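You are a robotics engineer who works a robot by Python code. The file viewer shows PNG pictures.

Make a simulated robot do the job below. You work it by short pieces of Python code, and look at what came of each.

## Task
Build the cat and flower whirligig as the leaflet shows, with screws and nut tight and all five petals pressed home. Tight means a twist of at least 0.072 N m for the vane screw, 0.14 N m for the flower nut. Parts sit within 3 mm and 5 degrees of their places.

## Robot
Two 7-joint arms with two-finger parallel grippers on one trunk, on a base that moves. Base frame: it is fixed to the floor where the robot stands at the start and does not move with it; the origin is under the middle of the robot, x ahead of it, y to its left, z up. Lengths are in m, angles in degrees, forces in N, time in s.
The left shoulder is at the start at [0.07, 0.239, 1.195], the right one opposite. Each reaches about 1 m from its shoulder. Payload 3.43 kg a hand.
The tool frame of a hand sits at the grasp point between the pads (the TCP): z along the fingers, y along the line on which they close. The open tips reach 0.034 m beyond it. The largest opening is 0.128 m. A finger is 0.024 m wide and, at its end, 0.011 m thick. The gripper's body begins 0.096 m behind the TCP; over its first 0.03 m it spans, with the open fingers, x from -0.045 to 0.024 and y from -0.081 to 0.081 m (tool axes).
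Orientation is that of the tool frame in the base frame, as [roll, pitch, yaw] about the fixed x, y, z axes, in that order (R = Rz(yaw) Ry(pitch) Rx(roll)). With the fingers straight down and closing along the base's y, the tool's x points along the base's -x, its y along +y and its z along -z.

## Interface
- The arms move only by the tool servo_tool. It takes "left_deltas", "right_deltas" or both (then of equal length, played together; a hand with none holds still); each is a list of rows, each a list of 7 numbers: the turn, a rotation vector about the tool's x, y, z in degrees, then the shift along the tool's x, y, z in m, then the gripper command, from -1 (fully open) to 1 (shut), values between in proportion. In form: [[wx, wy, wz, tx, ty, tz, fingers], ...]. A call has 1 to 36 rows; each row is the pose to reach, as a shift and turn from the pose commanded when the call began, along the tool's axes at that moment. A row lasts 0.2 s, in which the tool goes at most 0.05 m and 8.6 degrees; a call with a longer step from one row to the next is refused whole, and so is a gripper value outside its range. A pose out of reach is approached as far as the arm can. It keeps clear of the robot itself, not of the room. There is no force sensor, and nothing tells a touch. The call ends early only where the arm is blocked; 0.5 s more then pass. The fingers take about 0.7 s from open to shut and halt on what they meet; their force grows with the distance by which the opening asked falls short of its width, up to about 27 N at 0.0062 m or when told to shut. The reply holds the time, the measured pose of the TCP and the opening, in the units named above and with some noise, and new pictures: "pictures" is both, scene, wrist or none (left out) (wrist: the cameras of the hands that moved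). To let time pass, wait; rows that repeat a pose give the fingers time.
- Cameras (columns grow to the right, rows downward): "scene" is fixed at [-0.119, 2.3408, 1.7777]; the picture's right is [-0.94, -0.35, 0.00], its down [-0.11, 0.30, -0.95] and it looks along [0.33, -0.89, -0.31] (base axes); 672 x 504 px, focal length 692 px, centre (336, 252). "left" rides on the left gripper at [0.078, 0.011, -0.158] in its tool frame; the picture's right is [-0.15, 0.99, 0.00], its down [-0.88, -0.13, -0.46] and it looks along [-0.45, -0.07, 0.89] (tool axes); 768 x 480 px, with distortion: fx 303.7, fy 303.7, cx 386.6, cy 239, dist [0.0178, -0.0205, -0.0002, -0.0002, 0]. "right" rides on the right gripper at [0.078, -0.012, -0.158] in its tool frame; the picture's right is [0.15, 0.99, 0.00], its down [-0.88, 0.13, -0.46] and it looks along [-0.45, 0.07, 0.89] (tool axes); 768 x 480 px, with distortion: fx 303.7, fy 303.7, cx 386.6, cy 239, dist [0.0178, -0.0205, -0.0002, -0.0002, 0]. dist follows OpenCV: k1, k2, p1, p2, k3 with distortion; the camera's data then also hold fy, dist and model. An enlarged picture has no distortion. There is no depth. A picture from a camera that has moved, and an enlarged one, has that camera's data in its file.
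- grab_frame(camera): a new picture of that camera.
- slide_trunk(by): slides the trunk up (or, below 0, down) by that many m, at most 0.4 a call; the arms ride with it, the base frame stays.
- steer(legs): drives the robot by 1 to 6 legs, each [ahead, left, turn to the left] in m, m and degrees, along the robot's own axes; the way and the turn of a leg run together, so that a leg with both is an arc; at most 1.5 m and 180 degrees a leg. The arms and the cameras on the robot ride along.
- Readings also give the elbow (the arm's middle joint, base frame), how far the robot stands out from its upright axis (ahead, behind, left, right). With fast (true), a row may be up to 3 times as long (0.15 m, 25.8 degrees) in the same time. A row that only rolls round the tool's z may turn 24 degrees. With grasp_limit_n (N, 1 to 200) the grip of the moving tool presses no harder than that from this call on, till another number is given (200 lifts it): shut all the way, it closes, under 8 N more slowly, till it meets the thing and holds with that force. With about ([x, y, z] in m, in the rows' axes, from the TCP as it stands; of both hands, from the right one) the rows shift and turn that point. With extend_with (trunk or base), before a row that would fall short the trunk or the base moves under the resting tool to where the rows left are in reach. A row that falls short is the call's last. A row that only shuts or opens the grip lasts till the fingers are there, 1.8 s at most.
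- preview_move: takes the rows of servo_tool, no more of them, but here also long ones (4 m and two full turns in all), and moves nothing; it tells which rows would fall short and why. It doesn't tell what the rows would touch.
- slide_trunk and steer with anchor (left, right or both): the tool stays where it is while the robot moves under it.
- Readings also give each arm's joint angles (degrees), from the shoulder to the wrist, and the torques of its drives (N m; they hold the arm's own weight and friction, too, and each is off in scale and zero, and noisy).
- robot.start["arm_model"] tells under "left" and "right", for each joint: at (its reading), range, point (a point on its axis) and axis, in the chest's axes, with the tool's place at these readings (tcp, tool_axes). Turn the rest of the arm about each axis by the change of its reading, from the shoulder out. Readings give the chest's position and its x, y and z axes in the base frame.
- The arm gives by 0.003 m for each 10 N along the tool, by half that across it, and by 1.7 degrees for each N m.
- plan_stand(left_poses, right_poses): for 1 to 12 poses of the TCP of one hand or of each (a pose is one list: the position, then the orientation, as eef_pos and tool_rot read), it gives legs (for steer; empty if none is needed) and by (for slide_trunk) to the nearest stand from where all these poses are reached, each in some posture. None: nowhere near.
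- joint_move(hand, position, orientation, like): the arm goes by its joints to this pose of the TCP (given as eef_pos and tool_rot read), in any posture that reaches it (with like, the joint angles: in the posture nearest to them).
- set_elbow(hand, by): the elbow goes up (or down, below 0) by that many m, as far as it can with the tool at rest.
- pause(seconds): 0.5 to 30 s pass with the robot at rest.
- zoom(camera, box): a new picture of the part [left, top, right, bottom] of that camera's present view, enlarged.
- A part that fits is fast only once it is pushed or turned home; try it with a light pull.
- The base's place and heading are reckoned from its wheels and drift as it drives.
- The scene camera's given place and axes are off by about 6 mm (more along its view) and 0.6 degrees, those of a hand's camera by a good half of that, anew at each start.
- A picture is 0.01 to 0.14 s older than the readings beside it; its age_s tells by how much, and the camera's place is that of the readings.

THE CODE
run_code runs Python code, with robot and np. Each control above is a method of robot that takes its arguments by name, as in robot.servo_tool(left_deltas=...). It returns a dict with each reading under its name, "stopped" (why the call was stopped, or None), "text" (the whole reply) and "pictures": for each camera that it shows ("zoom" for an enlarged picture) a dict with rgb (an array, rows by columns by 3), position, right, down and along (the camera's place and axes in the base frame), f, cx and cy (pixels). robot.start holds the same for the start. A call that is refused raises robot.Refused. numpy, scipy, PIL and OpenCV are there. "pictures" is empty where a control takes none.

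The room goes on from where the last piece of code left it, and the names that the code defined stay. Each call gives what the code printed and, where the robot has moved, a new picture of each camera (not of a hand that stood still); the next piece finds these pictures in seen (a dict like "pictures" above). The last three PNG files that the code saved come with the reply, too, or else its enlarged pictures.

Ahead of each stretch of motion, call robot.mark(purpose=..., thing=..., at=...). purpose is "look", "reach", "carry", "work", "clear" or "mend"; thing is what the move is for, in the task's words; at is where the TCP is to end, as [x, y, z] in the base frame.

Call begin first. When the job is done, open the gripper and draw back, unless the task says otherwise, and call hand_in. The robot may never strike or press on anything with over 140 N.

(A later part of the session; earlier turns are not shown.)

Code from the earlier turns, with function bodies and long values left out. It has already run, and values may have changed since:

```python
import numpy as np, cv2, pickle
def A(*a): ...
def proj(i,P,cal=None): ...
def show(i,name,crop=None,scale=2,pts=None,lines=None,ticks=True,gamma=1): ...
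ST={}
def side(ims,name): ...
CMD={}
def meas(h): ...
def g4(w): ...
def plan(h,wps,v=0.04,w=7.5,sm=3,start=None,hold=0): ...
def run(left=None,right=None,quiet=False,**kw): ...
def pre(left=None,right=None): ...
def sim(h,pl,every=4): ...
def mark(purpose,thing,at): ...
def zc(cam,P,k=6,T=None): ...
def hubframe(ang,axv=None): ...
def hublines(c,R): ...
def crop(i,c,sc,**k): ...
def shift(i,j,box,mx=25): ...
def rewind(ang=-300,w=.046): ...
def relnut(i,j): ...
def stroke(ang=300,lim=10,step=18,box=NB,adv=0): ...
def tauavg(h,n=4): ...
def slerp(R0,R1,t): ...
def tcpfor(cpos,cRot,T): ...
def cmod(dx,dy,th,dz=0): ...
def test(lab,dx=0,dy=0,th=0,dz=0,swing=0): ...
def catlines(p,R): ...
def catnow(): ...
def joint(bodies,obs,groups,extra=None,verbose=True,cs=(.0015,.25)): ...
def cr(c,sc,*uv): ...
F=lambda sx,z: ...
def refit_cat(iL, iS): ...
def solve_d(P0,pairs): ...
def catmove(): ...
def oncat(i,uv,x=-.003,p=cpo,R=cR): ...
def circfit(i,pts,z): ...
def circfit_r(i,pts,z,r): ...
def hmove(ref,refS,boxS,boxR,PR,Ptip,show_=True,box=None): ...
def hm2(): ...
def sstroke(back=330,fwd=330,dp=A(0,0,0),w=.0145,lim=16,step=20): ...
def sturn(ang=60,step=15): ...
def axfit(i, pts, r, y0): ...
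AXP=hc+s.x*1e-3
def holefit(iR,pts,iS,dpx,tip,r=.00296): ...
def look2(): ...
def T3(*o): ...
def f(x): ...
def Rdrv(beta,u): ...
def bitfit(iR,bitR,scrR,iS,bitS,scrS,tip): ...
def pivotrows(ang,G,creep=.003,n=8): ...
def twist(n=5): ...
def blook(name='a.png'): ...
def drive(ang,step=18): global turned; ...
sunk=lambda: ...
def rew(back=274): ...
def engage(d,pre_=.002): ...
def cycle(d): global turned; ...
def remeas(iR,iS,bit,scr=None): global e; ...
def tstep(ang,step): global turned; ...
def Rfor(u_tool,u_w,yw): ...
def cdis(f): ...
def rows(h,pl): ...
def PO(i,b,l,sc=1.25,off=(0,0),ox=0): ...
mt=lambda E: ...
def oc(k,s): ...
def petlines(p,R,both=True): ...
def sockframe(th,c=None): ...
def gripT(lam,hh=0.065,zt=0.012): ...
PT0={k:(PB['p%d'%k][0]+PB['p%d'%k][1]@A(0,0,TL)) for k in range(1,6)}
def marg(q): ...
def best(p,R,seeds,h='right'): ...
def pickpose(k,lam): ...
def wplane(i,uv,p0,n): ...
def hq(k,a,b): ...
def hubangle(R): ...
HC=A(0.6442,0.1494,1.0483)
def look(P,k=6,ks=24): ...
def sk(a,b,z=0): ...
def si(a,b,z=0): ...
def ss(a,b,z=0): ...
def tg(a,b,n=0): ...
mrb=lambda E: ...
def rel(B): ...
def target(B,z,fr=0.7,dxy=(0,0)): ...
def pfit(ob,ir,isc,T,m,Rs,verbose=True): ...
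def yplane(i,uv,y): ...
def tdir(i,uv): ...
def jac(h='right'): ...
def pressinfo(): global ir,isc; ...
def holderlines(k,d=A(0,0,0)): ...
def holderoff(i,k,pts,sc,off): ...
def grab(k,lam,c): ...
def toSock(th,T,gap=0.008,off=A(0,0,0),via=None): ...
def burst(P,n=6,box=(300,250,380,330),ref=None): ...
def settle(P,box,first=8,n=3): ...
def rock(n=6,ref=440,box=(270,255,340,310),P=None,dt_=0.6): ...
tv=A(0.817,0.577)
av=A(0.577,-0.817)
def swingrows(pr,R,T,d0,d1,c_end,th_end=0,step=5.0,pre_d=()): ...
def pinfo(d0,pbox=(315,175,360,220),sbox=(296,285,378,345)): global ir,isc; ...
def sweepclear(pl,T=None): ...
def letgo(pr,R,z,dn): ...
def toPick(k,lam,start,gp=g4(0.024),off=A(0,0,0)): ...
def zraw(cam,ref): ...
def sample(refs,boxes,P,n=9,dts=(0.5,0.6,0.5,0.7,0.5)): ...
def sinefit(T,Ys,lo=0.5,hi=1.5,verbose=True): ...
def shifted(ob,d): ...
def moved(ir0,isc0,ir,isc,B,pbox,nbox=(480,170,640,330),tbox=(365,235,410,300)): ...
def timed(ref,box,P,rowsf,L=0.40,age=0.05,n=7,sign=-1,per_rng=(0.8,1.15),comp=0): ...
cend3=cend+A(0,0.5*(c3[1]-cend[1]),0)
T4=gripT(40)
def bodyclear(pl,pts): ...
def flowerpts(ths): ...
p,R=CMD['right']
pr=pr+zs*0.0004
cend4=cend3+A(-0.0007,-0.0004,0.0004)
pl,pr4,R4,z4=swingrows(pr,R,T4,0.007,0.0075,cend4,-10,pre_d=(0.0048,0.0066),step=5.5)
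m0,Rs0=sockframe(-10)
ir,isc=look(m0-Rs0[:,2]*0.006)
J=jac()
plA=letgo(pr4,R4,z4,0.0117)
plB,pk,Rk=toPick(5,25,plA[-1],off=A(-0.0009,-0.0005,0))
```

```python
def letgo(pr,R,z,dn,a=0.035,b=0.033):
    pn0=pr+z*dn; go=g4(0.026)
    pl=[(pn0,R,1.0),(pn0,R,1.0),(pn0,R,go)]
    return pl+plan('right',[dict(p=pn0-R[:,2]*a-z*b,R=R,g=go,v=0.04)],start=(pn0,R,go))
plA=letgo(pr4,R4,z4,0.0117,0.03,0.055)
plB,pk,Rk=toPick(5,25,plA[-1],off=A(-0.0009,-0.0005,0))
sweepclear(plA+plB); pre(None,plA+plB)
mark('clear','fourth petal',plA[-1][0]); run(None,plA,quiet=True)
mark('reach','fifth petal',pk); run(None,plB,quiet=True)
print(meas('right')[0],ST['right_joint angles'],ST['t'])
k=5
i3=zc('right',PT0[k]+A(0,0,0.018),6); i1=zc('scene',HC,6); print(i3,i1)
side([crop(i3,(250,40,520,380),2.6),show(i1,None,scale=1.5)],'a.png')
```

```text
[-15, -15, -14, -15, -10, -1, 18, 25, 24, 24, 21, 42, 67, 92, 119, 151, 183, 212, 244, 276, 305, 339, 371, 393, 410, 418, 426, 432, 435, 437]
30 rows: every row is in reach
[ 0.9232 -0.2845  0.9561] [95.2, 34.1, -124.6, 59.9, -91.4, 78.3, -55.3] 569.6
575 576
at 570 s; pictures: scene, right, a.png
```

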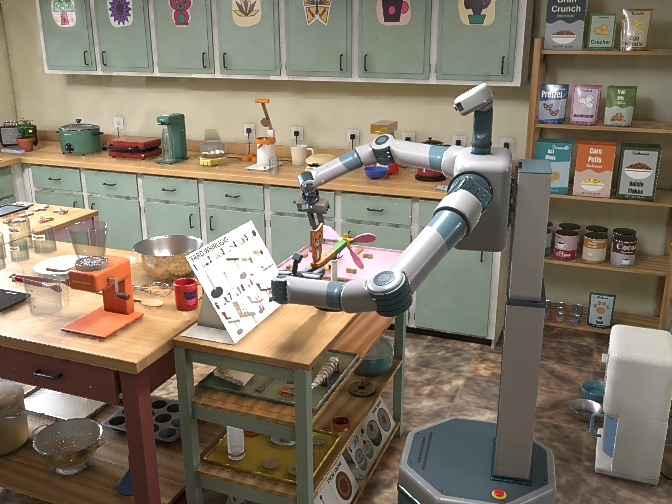

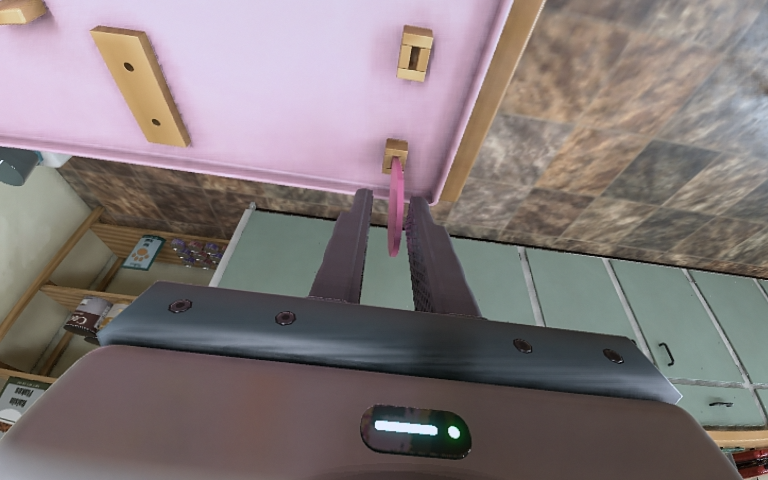

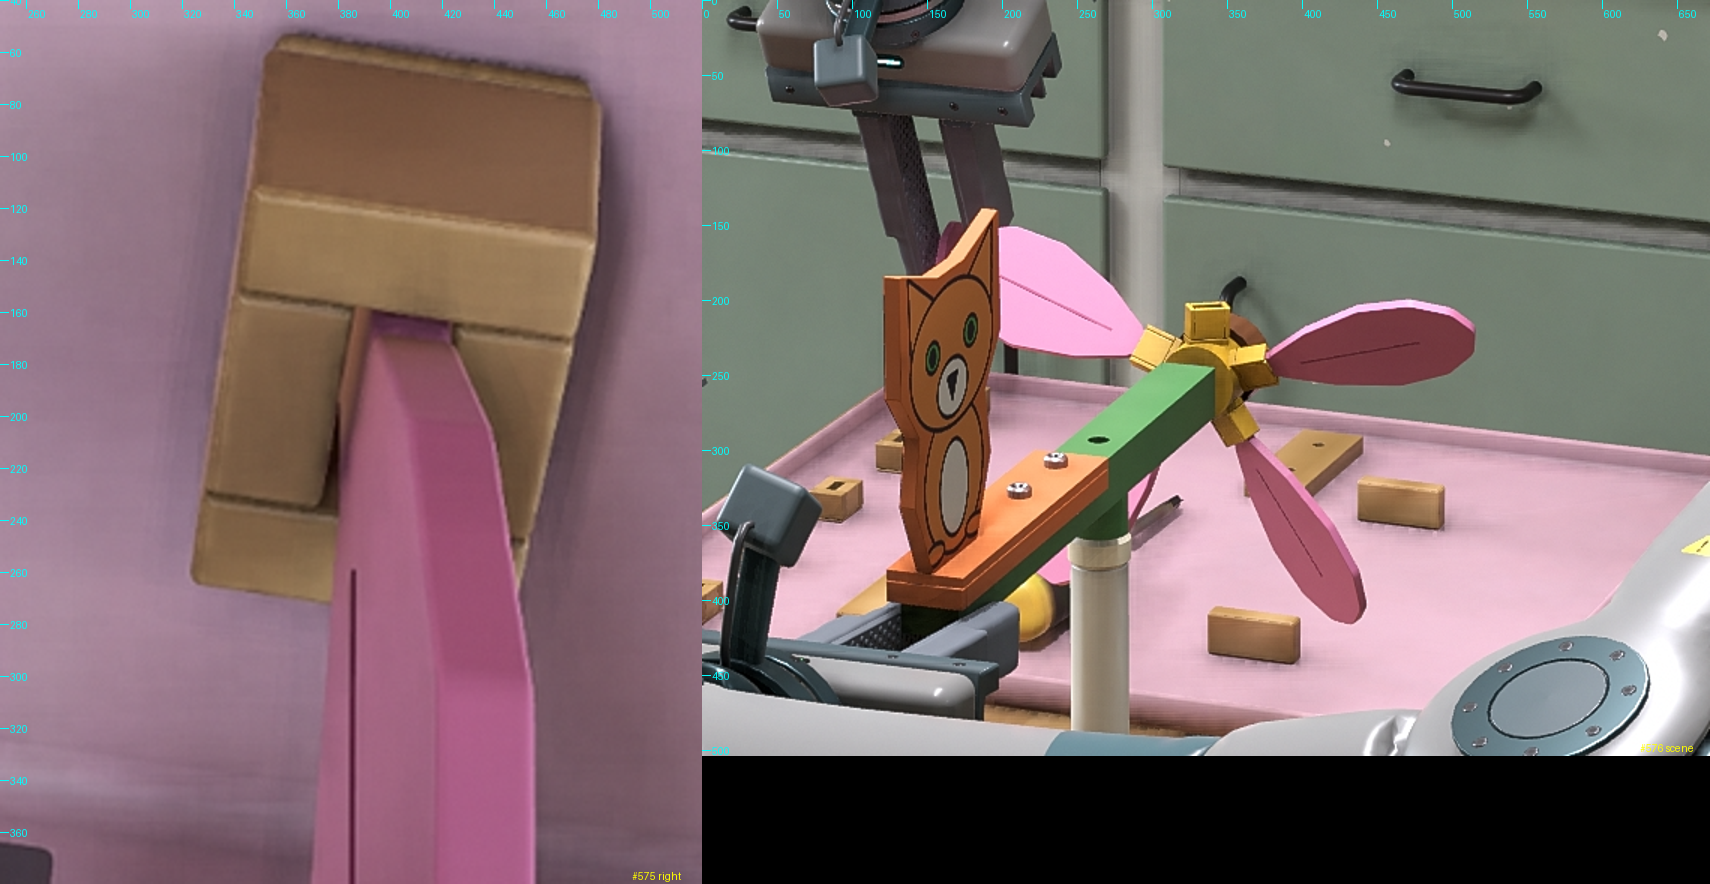

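```python
c=holderoff(575,5,[(254,184),(598,236),(188,583)],2.6,(250,40))
c[1]=-0.0007+0.8*(c[1]+0.0007)+0.0002
grab(5,25,c)
i3=zc('right',PT0[k]+A(0,0,0.018),6); i1=zc('scene',HC+A(0,0,0.005),24); print(i3,i1)
side([crop(i3,(250,40,520,380),2.2),crop(i1,(130,60,560,450),2,lines=hublines(AXP,hubframe(0)))],'a.png')
T5=gripT(25); m,Rs=sockframe(-2,c=cend3); ph,Rh=tcpfor(m-Rs[:,2]*0.007,Rs,T5); p0,R0=CMD['right']; print(ph)
pl=plan('right',[dict(p=p0+A(0,0,0.016),R=R0,g=1,v=0.006),dict(p=p0+A(0,0,0.05),R=R0,g=1,v=0.02),dict(p=A(0.78,-0.09,1.12),R=slerp(R0,Rh,0.5),g=1),dict(p=ph-Rs[:,2]*0.025+A(0.01,-0.035,0.0),R=slerp(R0,Rh,0.95),g=1),dict(p=ph-Rs[:,2]*0.01,R=Rh,g=1,v=0.015),dict(p=ph,R=Rh,g=1,v=0.008)])
sim('right',pl,4); pre(None,pl); bodyclear(pl,flowerpts((-80,-72,-64,64,72,80)))
for p,R,g in pl[12::2]: print(np.round(p+R@T5[0]-HC,3),end=' ')
```

```text
holder [[10.27, -8.38, -8.49], [10.35, 8.24, -8.49], [-14.32, -8.55, -8.49]] centre [-2.01 -0.11  0.  ]
[ 0.9239 -0.2877  0.9467] 0.0033 571.9
577 578
[0.645  0.1515 1.1619]
0 [ 0.923 -0.291  0.947] [  94.   33. -124.   57.  -91.   77.  -57.] 0.000 0.0 [ 0.63 -0.29  1.29]
4 [ 0.922 -0.29   0.977] [  96.   34. -124.   59.  -91.   80.  -57.] 0.000 0.0 [ 0.63 -0.29  1.31]
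8 [ 0.862 -0.205  1.049] [ 105.   34. -123.   76.  -85.   90.  -34.] 0.000 0.0 [ 0.62 -0.29  1.37]
12 [ 0.781 -0.09   1.117] [ 112.   29. -119.   88.  -72.   98.   -5.] 0.000 0.0 [ 0.62 -0.26  1.42]
16 [0.703 0.036 1.161] [ 116.   19. -115.   92.  -57.   97.   22.] 0.000 0.0 [ 0.63 -0.19  1.45]
20 [0.649 0.136 1.178] [ 117.   10. -112.   91.  -48.   93.   40.] 0.000 0.0 [ 0.62 -0.12  1.47]
24 [0.645 0.151 1.162] [ 116.    8. -113.   90.  -48.   91.   42.] 0.000 0.0 [ 0.63 -0.1   1.46]
25 rows: every row is in reach
[285, 285, 285, 285, 286, 279, 262, 240, 218, 198, 175, 156, 142, 130, 119, 120, 94, 75, 71, 69, 65, 58, 52, 49, 47]
[ 0.136 -0.244 -0.008] [ 0.096 -0.179  0.016] [ 0.058 -0.117  0.037] [ 0.021 -0.055  0.055] [ 0.003 -0.016  0.054] [-0.001 -0.002  0.043] [-0.001 -0.001  0.038]
at 572 s; pictures: scene, right, a.png
```

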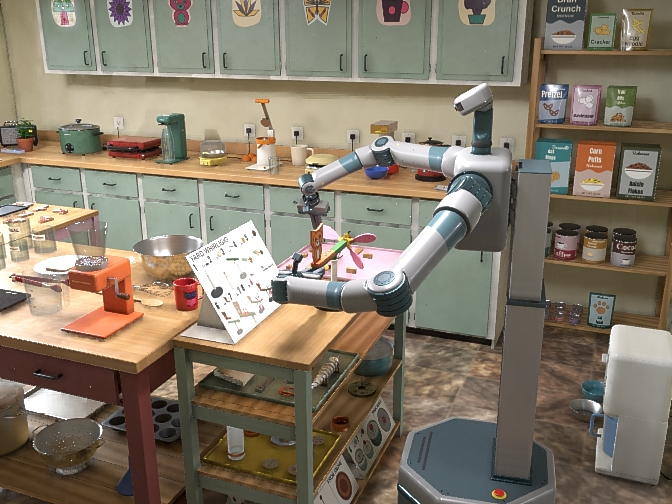

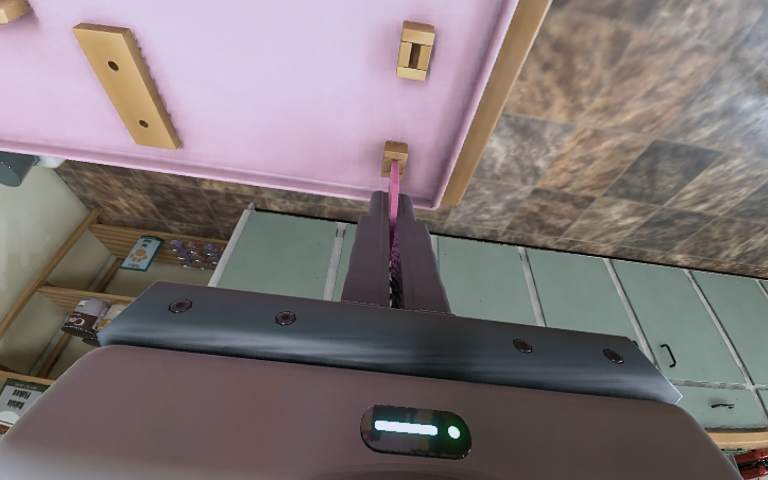

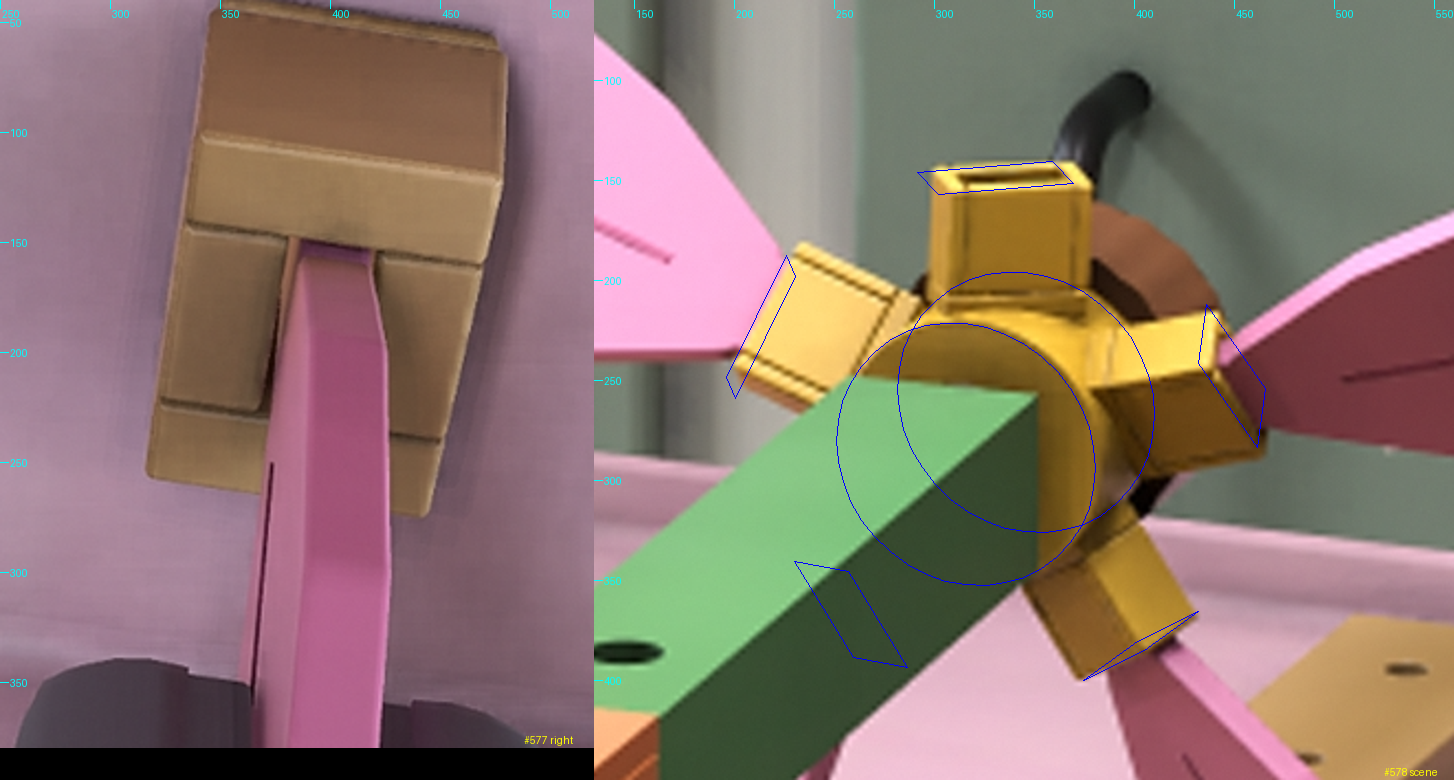

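```python
mark('carry','fifth petal',ph+Rs[:,2]*0.018)
run(None,pl,quiet=True); print(meas('right')[0],ST['right_finger_gap'],ST['right_joint angles'])
PZ=m-Rs[:,2]*0.004
ir,isc=look(PZ); print(ir,isc); irA,iscA=ir,isc
side([crop(ir,(310,70,470,310),4.5),crop(isc,(260,110,420,340),4.5)],'b.png')
Ts,I=sample((ir,isc),None,PZ,7,dts=(0.5,0.6,0.5,0.7,0.5))
```

```text
[0.6447 0.1518 1.1624] 0.0033 [115.2, 9.0, -110.4, 91.4, -49.1, 92.0, 43.6]
579 580
at 583 s; pictures: scene, right, b.png
```

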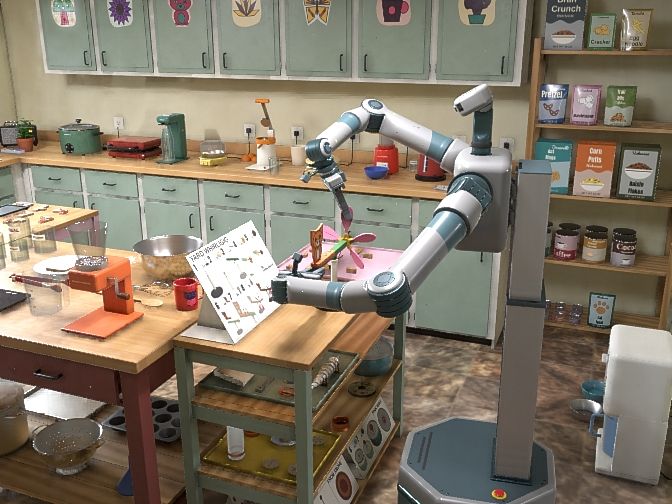

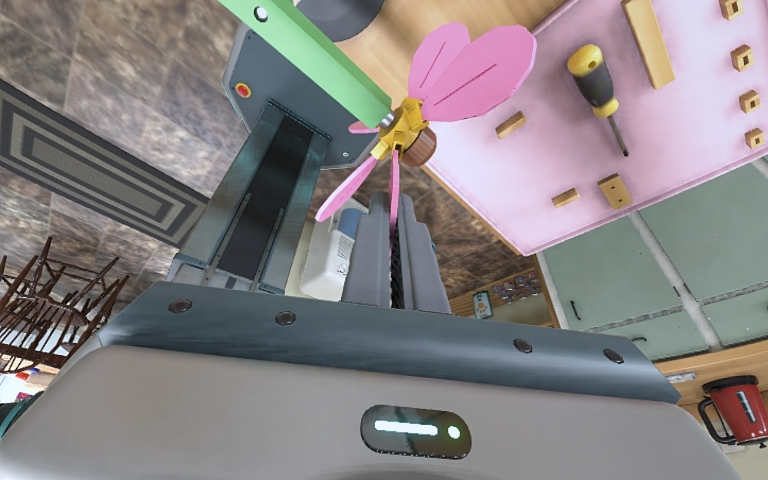

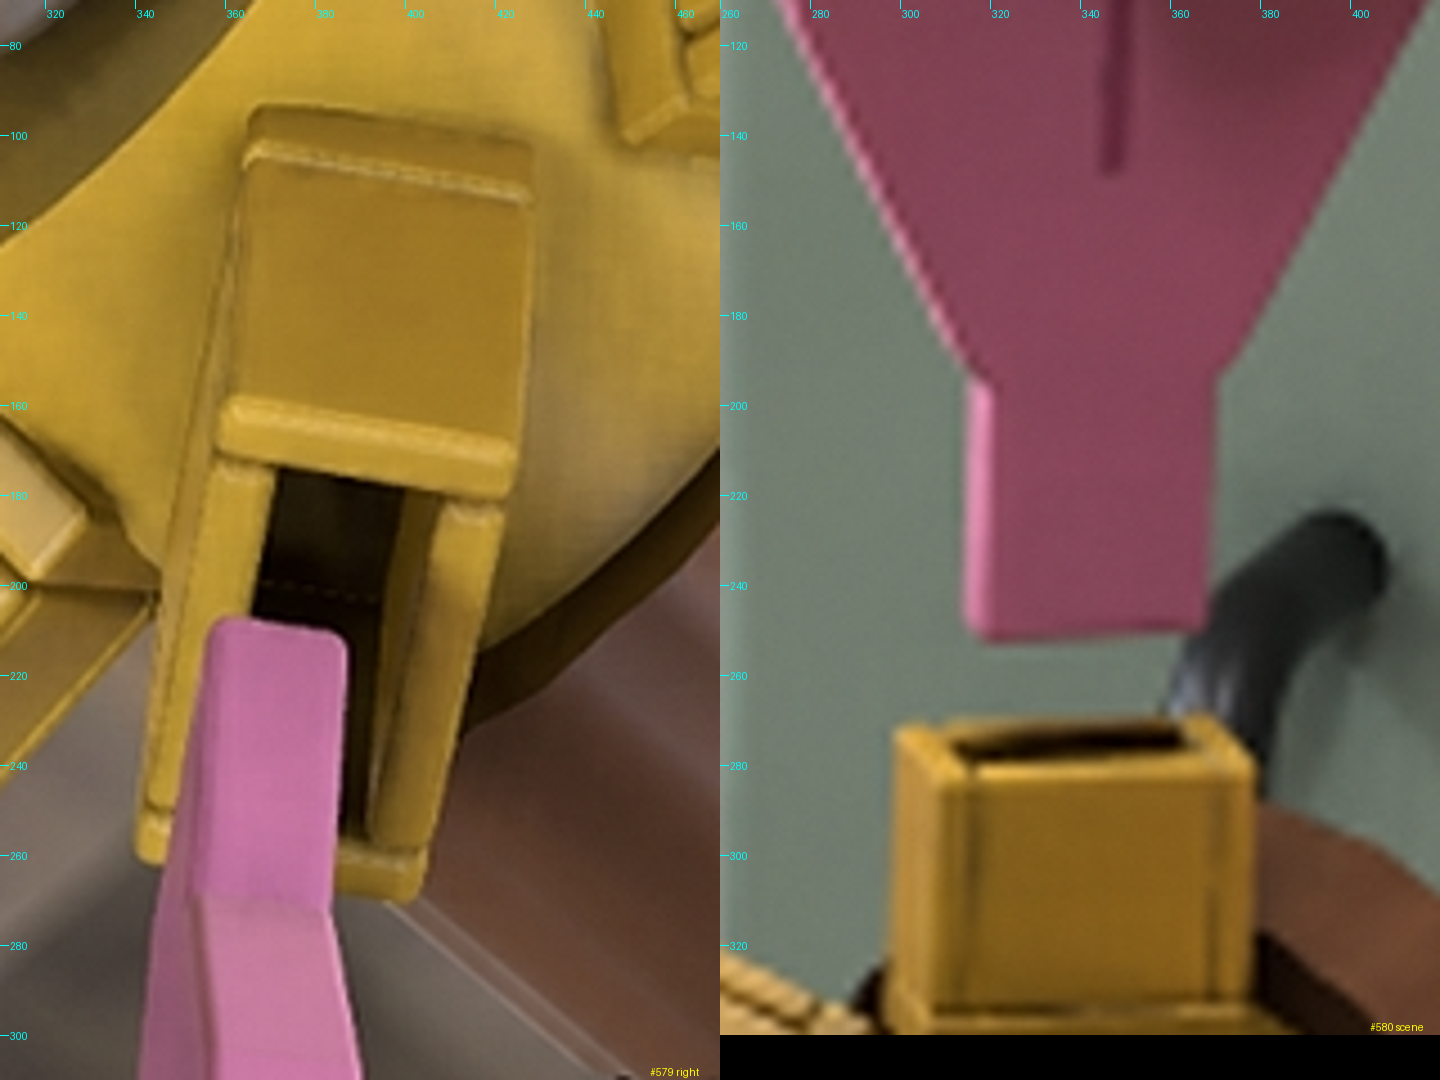

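```python
shR=np.array([shift(579,i[0],(352,150,432,190),mx=18)[0] for i in I]); shS=np.array([shift(580,i[1],(294,266,384,295),mx=14)[0] for i in I])
print(np.round(np.c_[Ts,shR,shS],2))
e,per,C=sinefit(Ts,np.c_[shR,shS[:,:1]],0.8,1.6)
ob=shifted(PO(579,'s',[(223,392,sk(1,-1)),(521,440,sk(1,1)),(132,858,sk(-1,-1)),(418,906,sk(-1,1)),(277,465,si(1,-1)),(446,492,si(1,1)),(371,842,si(-1,1)),(214,453,ss(1,-1)),(508,502,ss(1,1)),(141,806,ss(-1,-1)),(428,850,ss(-1,1))],4.5,(310,70)),C[0,:2])
ob+=PO(579,'p',[(210,613,tg(1,-1)),(350,633,tg(1,1)),(193,893,tg(1,-1,1)),(331,913,tg(1,1,1))],4.5,(310,70))
ob+=PO(580,'p',[(988,646,tg(1,-1)),(1207,630,tg(-1,-1)),(962,630,tg(1,1)),(994,388,tg(1,-1,1)),(1221,374,tg(-1,-1,1)),(971,376,tg(1,1,1)),(1112,177,mrb)],4.5,(260,110),720)
ob+=shifted(PO(580,'s',[(895,726,sk(1,1)),(937,784,sk(1,-1)),(1259,764,sk(-1,-1)),(1214,712,sk(-1,1)),(948,738,si(1,1)),(970,762,si(1,-1)),(976,783,ss(1,-1)),(1220,768,ss(-1,-1))],4.5,(260,110),720),A(C[0,2],0))
B=pfit(ob,579,580,T5,m,Rs)
d,a=rel(B); print('tangential',d[:2]@tv*1e3,'axial',d[:2]@av*1e3)
tw_=B['s'][1]@A(0.817,0.577,0)*1e-3; print('px per mm tangential',proj(579,m+tw_)-proj(579,m),proj(580,m+tw_)-proj(580,m))
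```

```text
[[578.5   10.53 -11.85  -7.77  -0.9 ]
 [579.1    1.75  -2.99  -5.21  -0.7 ]
 [580.    -2.11   1.     0.17   0.01]
 [580.8    2.25  -3.47  -0.46  -0.14]
 [581.5    9.81 -11.56  -7.32  -0.8 ]
 [582.    -1.59   0.64  -0.01  -0.05]
 [582.6    7.43  -8.74  -2.59  -0.43]]
period 0.998 err 1.09 centre [ 4.49 -5.79 -4.07] amp [5.82 6.06 5.44] peak at [-0.146  0.351  0.245]
period 1.438 err 14.45 centre [ 3.73 -4.99 -3.05] amp [3.63 3.72 2.43] peak at [ 0.085 -0.627 -0.305]
p [0.6427 0.1485 1.0847] d mm [-0.84  0.24 -1.22] deg [-0.09  0.77  0.44]
s [0.6448 0.1471 1.0779] d mm [ 1.04 -1.14 -0.99] deg [ 0.06 -0.26 -0.71]
  cam R [ 0.09 -0.61 -1.24  0.03 -0.05  0.1 ]
  cam S [ 0.02  0.11  0.   -0.    0.05  0.01]
  extra {'W': 0.01612, 'Tk': 0.00846, 'w': 0.01212, 't': 0.00483, 'd': 0.01215, 'tw': 0.01131, 'tt': 0.00379, 'tl': 0.01276, 'mr': 0.02338}
  res px [ 0.1 -0.   0.3  0.5  0.3  0.5 -0.3  0.2 -0.3 -0.3 -0.2 -0.  -0.7 -0.1 -0.5 -0.   0.1  0.1  0.6 -0.3  0.2  0.4  0.6 -0.8 -0.4 -1.  -0.3  0.5  0.2
  0.4  0.2 -0.2  1.1 -0.1  1.1 -1.7 -0.1  1.2 -0.8  0.9  0.2 -1.  -0.3 -0.1 -0.3  0.6  0.4 -0.6 -0.1  0.4 -0.3  0.3 -1.1 -0.  -0.3  1.3  0.6 -0.8
 -0.2 -0.1]
  rel sd [0.08 0.11 0.1  0.55 0.53 0.65]
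tang in socket frame mm [-0.74 -2.2  -6.84] deg [ 0.5  -0.9  -1.16]
tang in socket frame mm [-0.74 -2.2  -6.84] deg [ 0.5  -0.9  -1.16]
tangential -1.8757008432451137 axial 1.3660270907506256
px per mm tangential [ 5.5274 -4.5339] [-4.2914 -0.6255]
at 583 s; pictures: none, as the robot has not moved
```

```python
aim=-0.5*tv*1e-3
pt,Rt=target(B,-0.0016,fr=0,dxy=aim-A(0.0002,0.00015)); p_old=CMD['right'][0].copy()
pl=plan('right',[dict(p=pt,R=Rt,g=1,v=0.003,w=2)]); run(None,pl,quiet=True); print('commanded',B['s'][1].T@(pt-p_old)*1e3)
ir,isc=look(PZ); print(ir,isc)
side([crop(ir,(310,70,470,310),4.5),crop(isc,(260,110,420,340),4.5)],'b.png')
Ts,I=sample((ir,isc),None,PZ,6,dts=(0.5,0.6,0.5,0.7,0.5))
```

```text
commanded [0.1354 1.7589 5.2427]
595 596
at 589 s; pictures: scene, right, b.png
```

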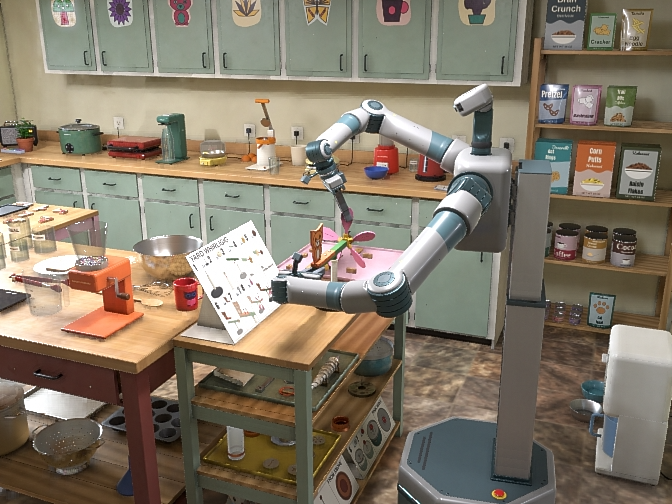

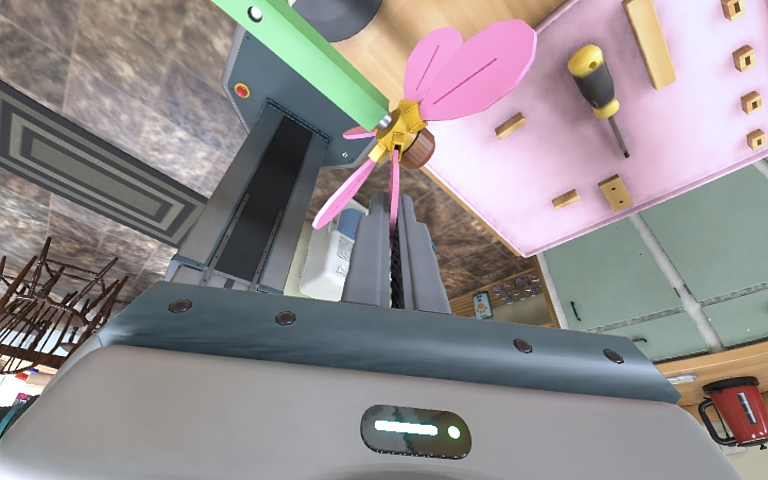

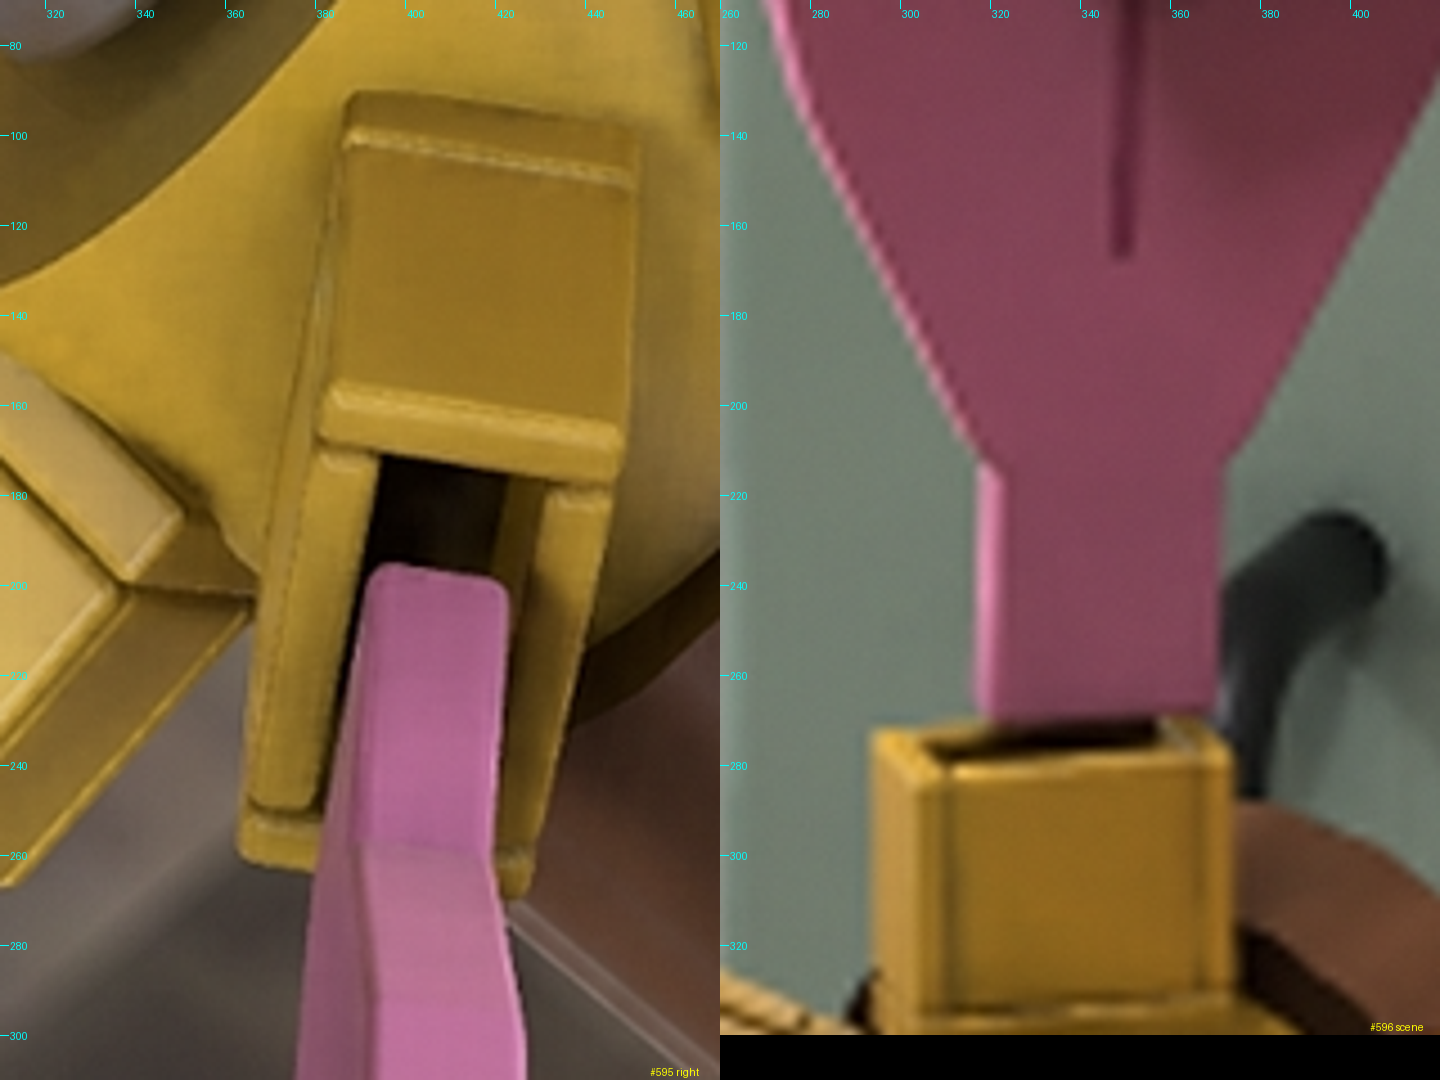

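```python
shR=np.array([shift(595,i[0],(374,148,454,186),mx=18)[0] for i in I]); shS=np.array([shift(580,i[1],(294,274,384,300),mx=14)[0] for i in I])
print(np.round(np.c_[Ts,shR,shS],2))
e,per,C=sinefit(Ts,np.c_[shR,shS[:,:1]],0.92,1.08)
def fit5(ir,isc,obR,cR,cS):
    ob=shifted(PO(ir,'s',obR[0],4.5,(310,70)),cR)+PO(ir,'p',obR[1],4.5,(310,70))
    dp=shift(580,isc,(300,135,390,215),mx=40)[0]
    ob+=shifted(PO(isc,'p',[(988,646,tg(1,-1)),(1207,630,tg(-1,-1)),(962,630,tg(1,1)),(994,388,tg(1,-1,1)),(1221,374,tg(-1,-1,1)),(971,376,tg(1,1,1)),(1112,177,mrb)],4.5,(260,110),720),dp)
    ob+=shifted(PO(isc,'s',[(895,726,sk(1,1)),(937,784,sk(1,-1)),(1259,764,sk(-1,-1)),(1214,712,sk(-1,1)),(948,738,si(1,1)),(970,762,si(1,-1)),(976,783,ss(1,-1)),(1220,768,ss(-1,-1))],4.5,(260,110),720),A(cS,0.12*cS))
    B=pfit(ob,ir,isc,T5,m,Rs,verbose=False); d,a=rel(B); print('dp',dp,'tangential',d[:2]@tv*1e3,'axial',d[:2]@av*1e3); return B,d
obR=([(324,379,sk(1,-1)),(627,425,sk(1,1)),(234,858,sk(-1,-1)),(526,904,sk(-1,1)),(383,452,si(1,-1)),(552,479,si(1,1)),(314,808,si(-1,-1)),(316,441,ss(1,-1)),(615,487,ss(1,1)),(243,804,ss(-1,-1)),(536,848,ss(-1,1))],[(372,560,tg(1,-1)),(512,580,tg(1,1)),(355,840,tg(1,-1,1)),(493,860,tg(1,1,1))])
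B,d=fit5(595,596,obR,C[0,:2],C[0,2])
```

```text
[[585.1   -3.39   5.18   0.17   0.23]
 [585.7    5.08  -3.93  -2.59  -0.27]
 [586.6    8.24  -7.26  -8.2   -0.7 ]
 [587.3    3.47  -2.19  -6.95  -0.58]
 [588.2   -3.73   5.2    0.26   0.22]
 [588.7    8.31  -7.38  -8.27  -0.74]]
period 1.034 err 0.29 centre [ 2.28 -0.97 -3.34] amp [7.8  8.23 8.6 ] peak at [-0.114  0.404  0.344]
tang in socket frame mm [-1.51 -0.37 -2.35] deg [ 0.24 -0.61 -1.17]
tang in socket frame mm [-1.51 -0.37 -2.35] deg [ 0.24 -0.61 -1.17]
dp [ 1.3074 16.3074] tangential -1.4461424960464484 axial -0.5703009404828382
at 589 s; pictures: none, as the robot has not moved
```

```python
def fit5(ir,isc,obR,cR,cS,dp):
    ob=shifted(PO(ir,'s',obR[0],4.5,(310,70)),cR)+PO(ir,'p',obR[1],4.5,(310,70))
    ob+=shifted(PO(isc,'p',[(988,646,tg(1,-1)),(1207,630,tg(-1,-1)),(962,630,tg(1,1)),(994,388,tg(1,-1,1)),(1221,374,tg(-1,-1,1)),(971,376,tg(1,1,1)),(1112,177,mrb)],4.5,(260,110),720),dp)
    ob+=shifted(PO(isc,'s',[(895,726,sk(1,1)),(937,784,sk(1,-1)),(1259,764,sk(-1,-1)),(1214,712,sk(-1,1)),(948,738,si(1,1)),(970,762,si(1,-1)),(976,783,ss(1,-1)),(1220,768,ss(-1,-1))],4.5,(260,110),720),A(cS,0.1*cS))
    B=pfit(ob,ir,isc,T5,m,Rs,verbose=True); d,a=rel(B); print('tangential',d[:2]@tv*1e3,'axial',d[:2]@av*1e3); return B,d
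print(shift(580,596,(335,135,360,158),mx=30),shift(580,596,(305,180,330,215),mx=30))
B,d=fit5(595,596,obR,A(2.3,-1.1),-4.0,A(2.4,18.8))
```

```text
(array([ 2.0314, 18.6826]), 0.98) (array([ 1.9923, 18.9302]), 0.98)
p [0.644  0.1471 1.0797] d mm [-0.8   0.19 -1.04] deg [-0.16  0.85  0.47]
s [0.6459 0.148  1.078 ] d mm [ 2.11 -0.33 -0.93] deg [ 0.02  0.19 -0.67]
  cam R [ 0.8  -0.13 -1.14 -0.04  0.08  0.08]
  cam S [-0.06  0.05  0.03  0.04 -0.08 -0.06]
  extra {'W': 0.01619, 'Tk': 0.00844, 'w': 0.01219, 't': 0.00467, 'd': 0.01215, 'tw': 0.01134, 'tt': 0.00378, 'tl': 0.01279, 'mr': 0.02344}
  res px [ 0.2 -0.2  0.6  0.7  0.5 -0.1 -0.3 -0.  -0.4 -0.2 -0.7 -0.1 -0.6  0.8 -0.5 -0.2  0.2  0.6  0.8 -0.6  0.2 -0.   0.6 -0.7 -0.4 -0.9 -0.3  0.5  0.3
  0.5  0.  -0.1  1.1 -0.   1.  -1.6 -0.2  1.3 -0.8  1.   0.1 -1.  -0.3 -0.  -0.4  0.7  0.3 -0.6  0.2  0.1 -0.   0.1 -1.1  0.2 -0.4  1.2  0.5 -0.8
  0.  -0.3]
  rel sd [0.08 0.1  0.1  0.55 0.52 0.65]
tang in socket frame mm [-1.95 -0.32 -1.75] deg [ 0.26 -0.62 -1.15]
tang in socket frame mm [-1.95 -0.32 -1.75] deg [ 0.26 -0.62 -1.15]
tangential -1.7758634936027178 axial -0.8589076317338169
at 589 s; pictures: none, as the robot has not moved
```

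```python
p,R=CMD['right']; Rs_=B['s'][1]; zs=R@T5[1][:,2]
dw=Rs_@A(1.15,-0.1,0.3)*1e-3
run(None,[(p+dw,R,1.0)]*2,quiet=True)
ir,isc=look(PZ); print(ir,isc,shift(580,isc,(335,135,360,158),mx=30),shift(580,isc,(305,180,330,215),mx=30))
Ts,I=sample((ir,isc),None,PZ,6,dts=(0.5,0.6,0.5,0.5,0.7))
shR=np.array([shift(595,i[0],(374,148,454,186),mx=22)[0] for i in I]); shS=np.array([shift(580,i[1],(294,274,384,300),mx=14)[0] for i in I])
print(np.round(np.c_[Ts,shR,shS],2), shift(595,ir,(380,245,425,275),mx=25))
side([crop(i[0],(330,140,450,300),2.7) for i in I],'b.png')
side([crop(i[1],(290,235,385,310),3.4) for i in I],'c.png')
```

```text
609 610 (array([-4.6684, 23.5996]), 0.98) (array([-5.0248, 23.5477]), 0.98)
[[590.2   -3.14  19.82  -0.04   0.38]
 [590.8    6.3   11.1   -2.88  -0.06]
 [591.7    9.17   8.54  -6.75  -0.18]
 [592.5    6.93  10.72  -8.12  -0.17]
 [593.5    5.41  12.22  -7.52  -0.17]
 [594.3   -2.79  19.56  -0.06   0.35]] (array([-0.0288,  0.6723]), 0.9)
at 594 s; pictures: scene, b.png, c.png
```

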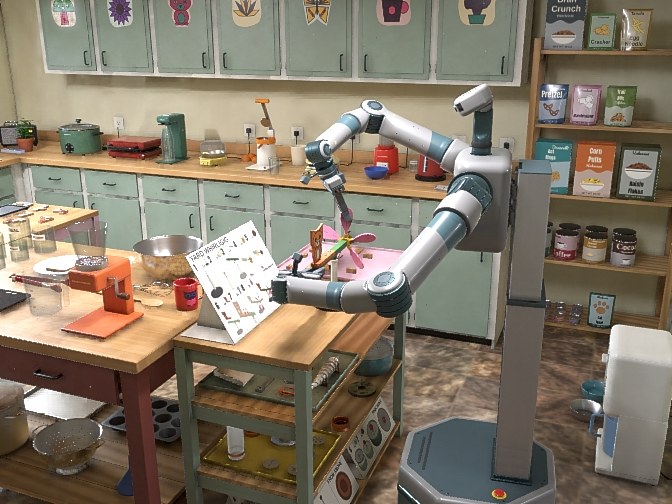

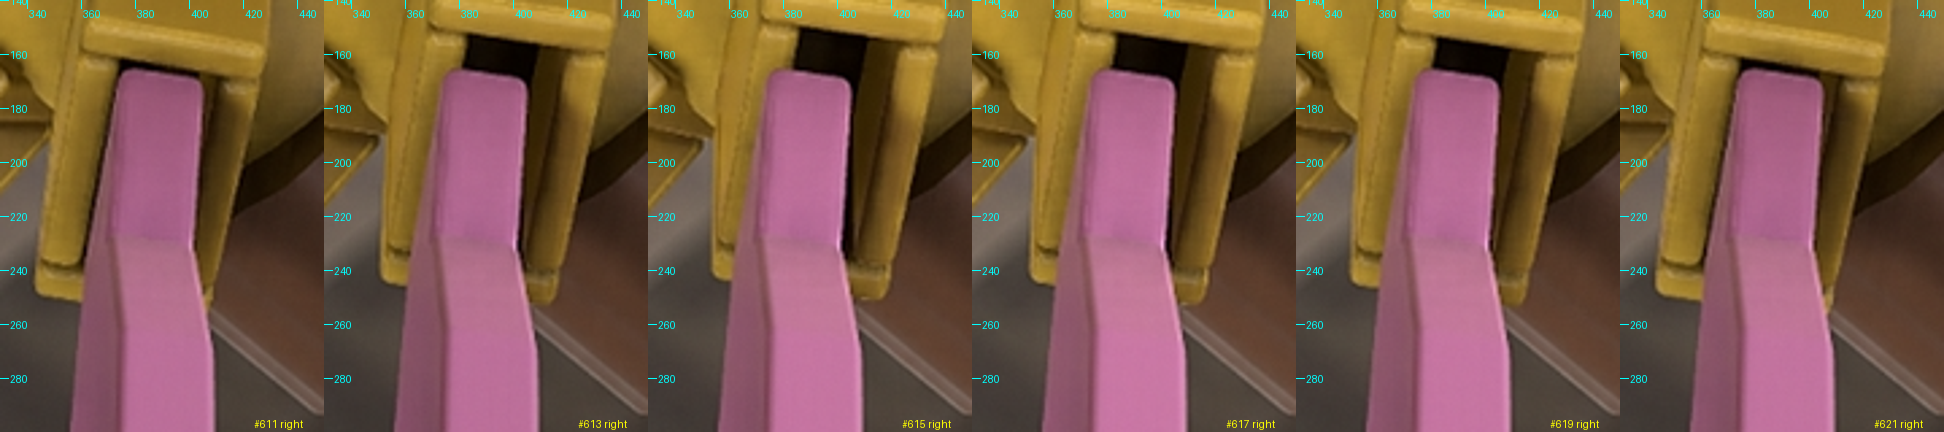

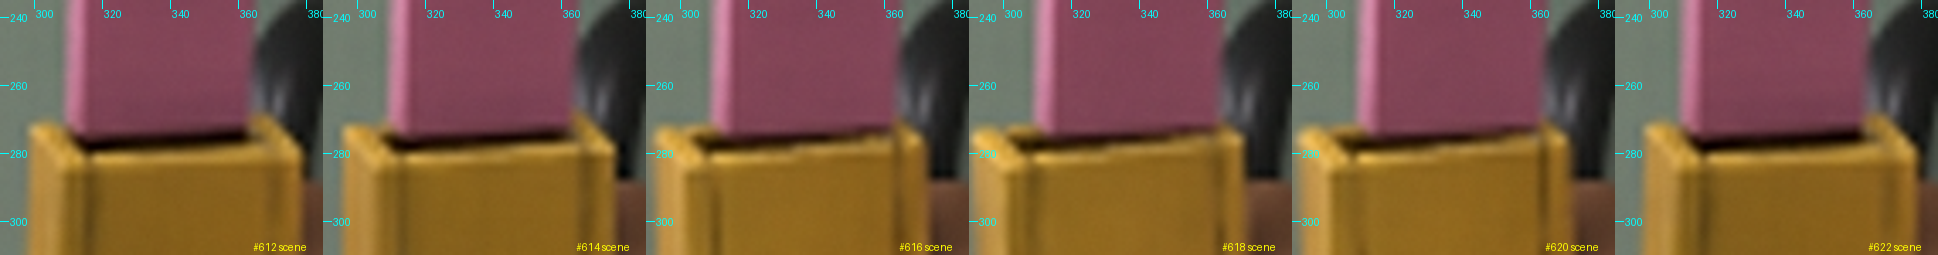

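```python
P=B['p'][0]-B['p'][1][:,2]*0.016
Jm=np.array([np.r_[proj(596,P+Rs_[:,k]*1e-3)-proj(596,P),proj(595,m-Rs_[:,k]*1e-3)-proj(595,m)] for k in range(3)]).T
y=A(-4.85-2.0,23.57-18.8,0.65,14.75-0.3); x=np.linalg.lstsq(Jm,y,rcond=None)[0]; now=d*1e3+x+A(0.09,0,0)
print(np.round(x,2),np.round(Jm@x-y,1),'now',now,'tangential',now[:2]@tv,'axial',now[:2]@av)
for s in (-1.05,-0.8,-0.5,-0.25): print(s,np.round(now[:2]-s*tv,2))
```

```text
[ 1.56 -0.38  0.84] [ 0.3 -0.2 -0.   0.2] now [-0.2961 -0.6986 -0.9062] tangential -0.6450117148564757 axial 0.399864338103098
-1.05 [ 0.56 -0.09]
-0.8 [ 0.36 -0.24]
-0.5 [ 0.11 -0.41]
-0.25 [-0.09 -0.55]
at 594 s; pictures: none, as the robot has not moved
```

```python
p,R=CMD['right']; irP,iscP=ir,isc; shR0=shR.copy()
run(None,[(p+Rs_@A(-0.1,0.22,0.1)*1e-3,R,1.0)],quiet=True)
ir,isc=look(PZ); a1=shift(iscP,isc,(330,158,355,182),mx=15); a2=shift(iscP,isc,(300,203,325,238),mx=15)
b1=shift(irP,ir,(250,0,350,90),mx=25); b2=shift(irP,ir,(450,230,600,330),mx=25); print(a1,a2,b1,b2)
Ts,I=sample((ir,isc),None,PZ,5,dts=(0.5,0.6,0.5,0.5,0.7))
shR=np.array([shift(595,i[0],(374,148,454,186),mx=24)[0] for i in I]); shS=np.array([shift(580,i[1],(294,274,384,300),mx=14)[0] for i in I])
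print(np.round(np.c_[Ts,shR,shS],2))
side([crop(i[0],(330,140,450,300),3.2) for i in I],'b.png')
```

```text
(array([-0.0165, -0.6517]), 0.99) (array([ 0.0415, -0.3578]), 1.0) (array([0.3251, 0.    ]), 0.97) (array([0.0497, 0.0666]), 1.0)
[[595.3   -3.33  19.95  -0.2    0.3 ]
 [595.9    4.7   12.79  -1.91   0.08]
 [596.8    8.75   8.98  -7.57  -0.22]
 [597.3   -3.    19.72   0.03   0.34]
 [598.     2.44  15.3   -1.09   0.16]]
at 598 s; pictures: scene, b.png
```

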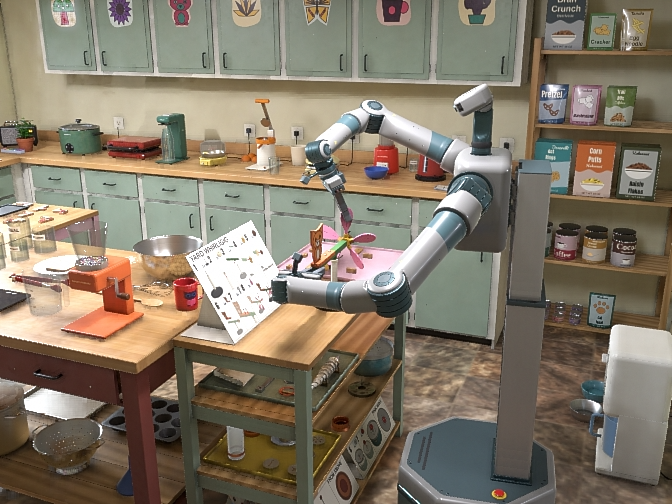

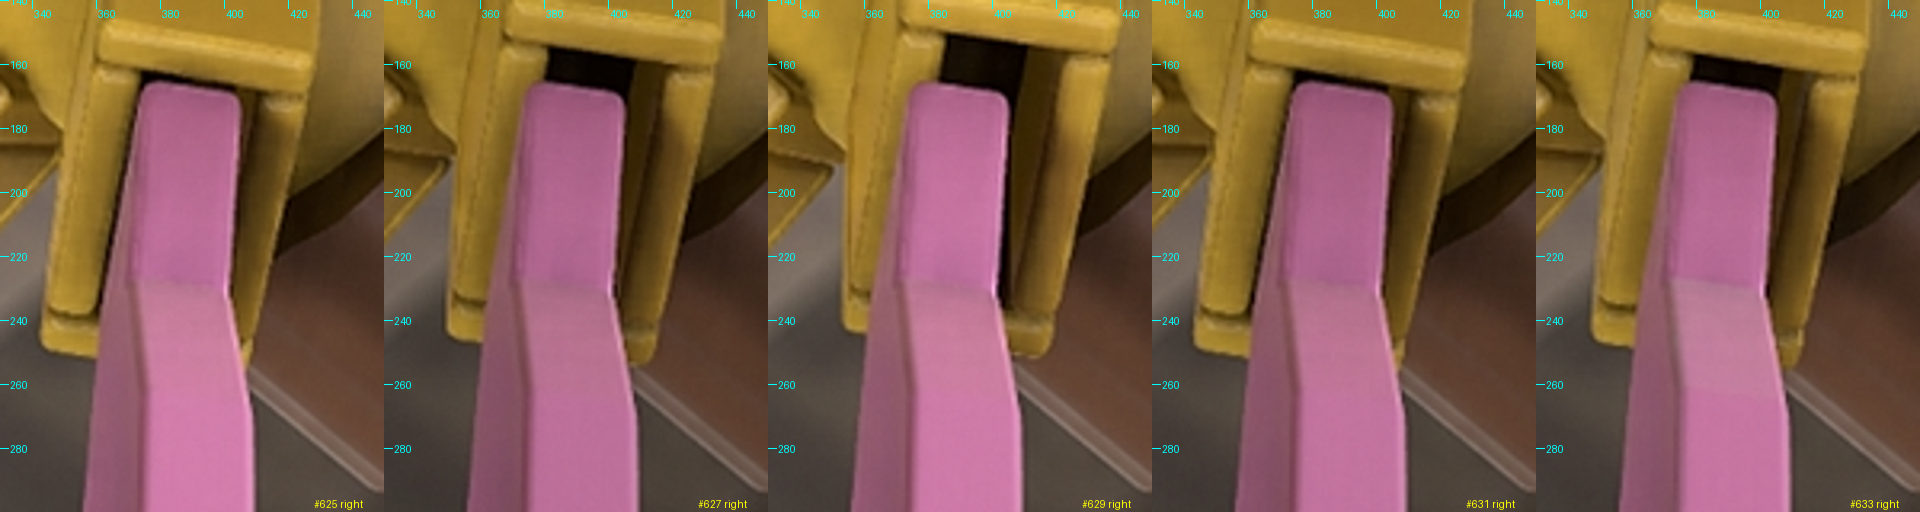

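```python
p,R=CMD['right']; pr=p+Rs_@A(-0.1,0.1,0)*1e-3+zs*0.0004
mark('work','fifth petal',pr+zs*0.016)
Cs,ok=timed(580,(294,274,384,300),PZ,[(pr+zs*0.003,R,1.0)],L=0.36,per_rng=(0.95,1.08),comp=0,sign=1)
ir,isc=look(PZ); print(shift(iscP,isc,(330,158,355,182),mx=25),shift(580,isc,(294,284,384,310),mx=14))
side([crop(ir,(310,70,470,310),4.5),crop(isc,(260,110,420,340),4.5)],'b.png')
```

```text
[[598.9, -7.81, -0.19], [599.5, -1.67, 0.09], [600.2, -0.45, 0.24], [601.1, -3.88, -0.16], [601.8, -7.88, -0.2], [602.6, -3.53, -0.13], [603.3, 0.19, 0.34]]
period 1.006 err 1.53 centre [-3.75 -0.01] amp [4.41 0.27] peak at [0.058 0.04 ]
poor fit
(array([-0.0526, -0.688 ]), 0.99) (array([ 0.2312, -0.0015]), 0.99)
at 603 s; pictures: scene, b.png
```

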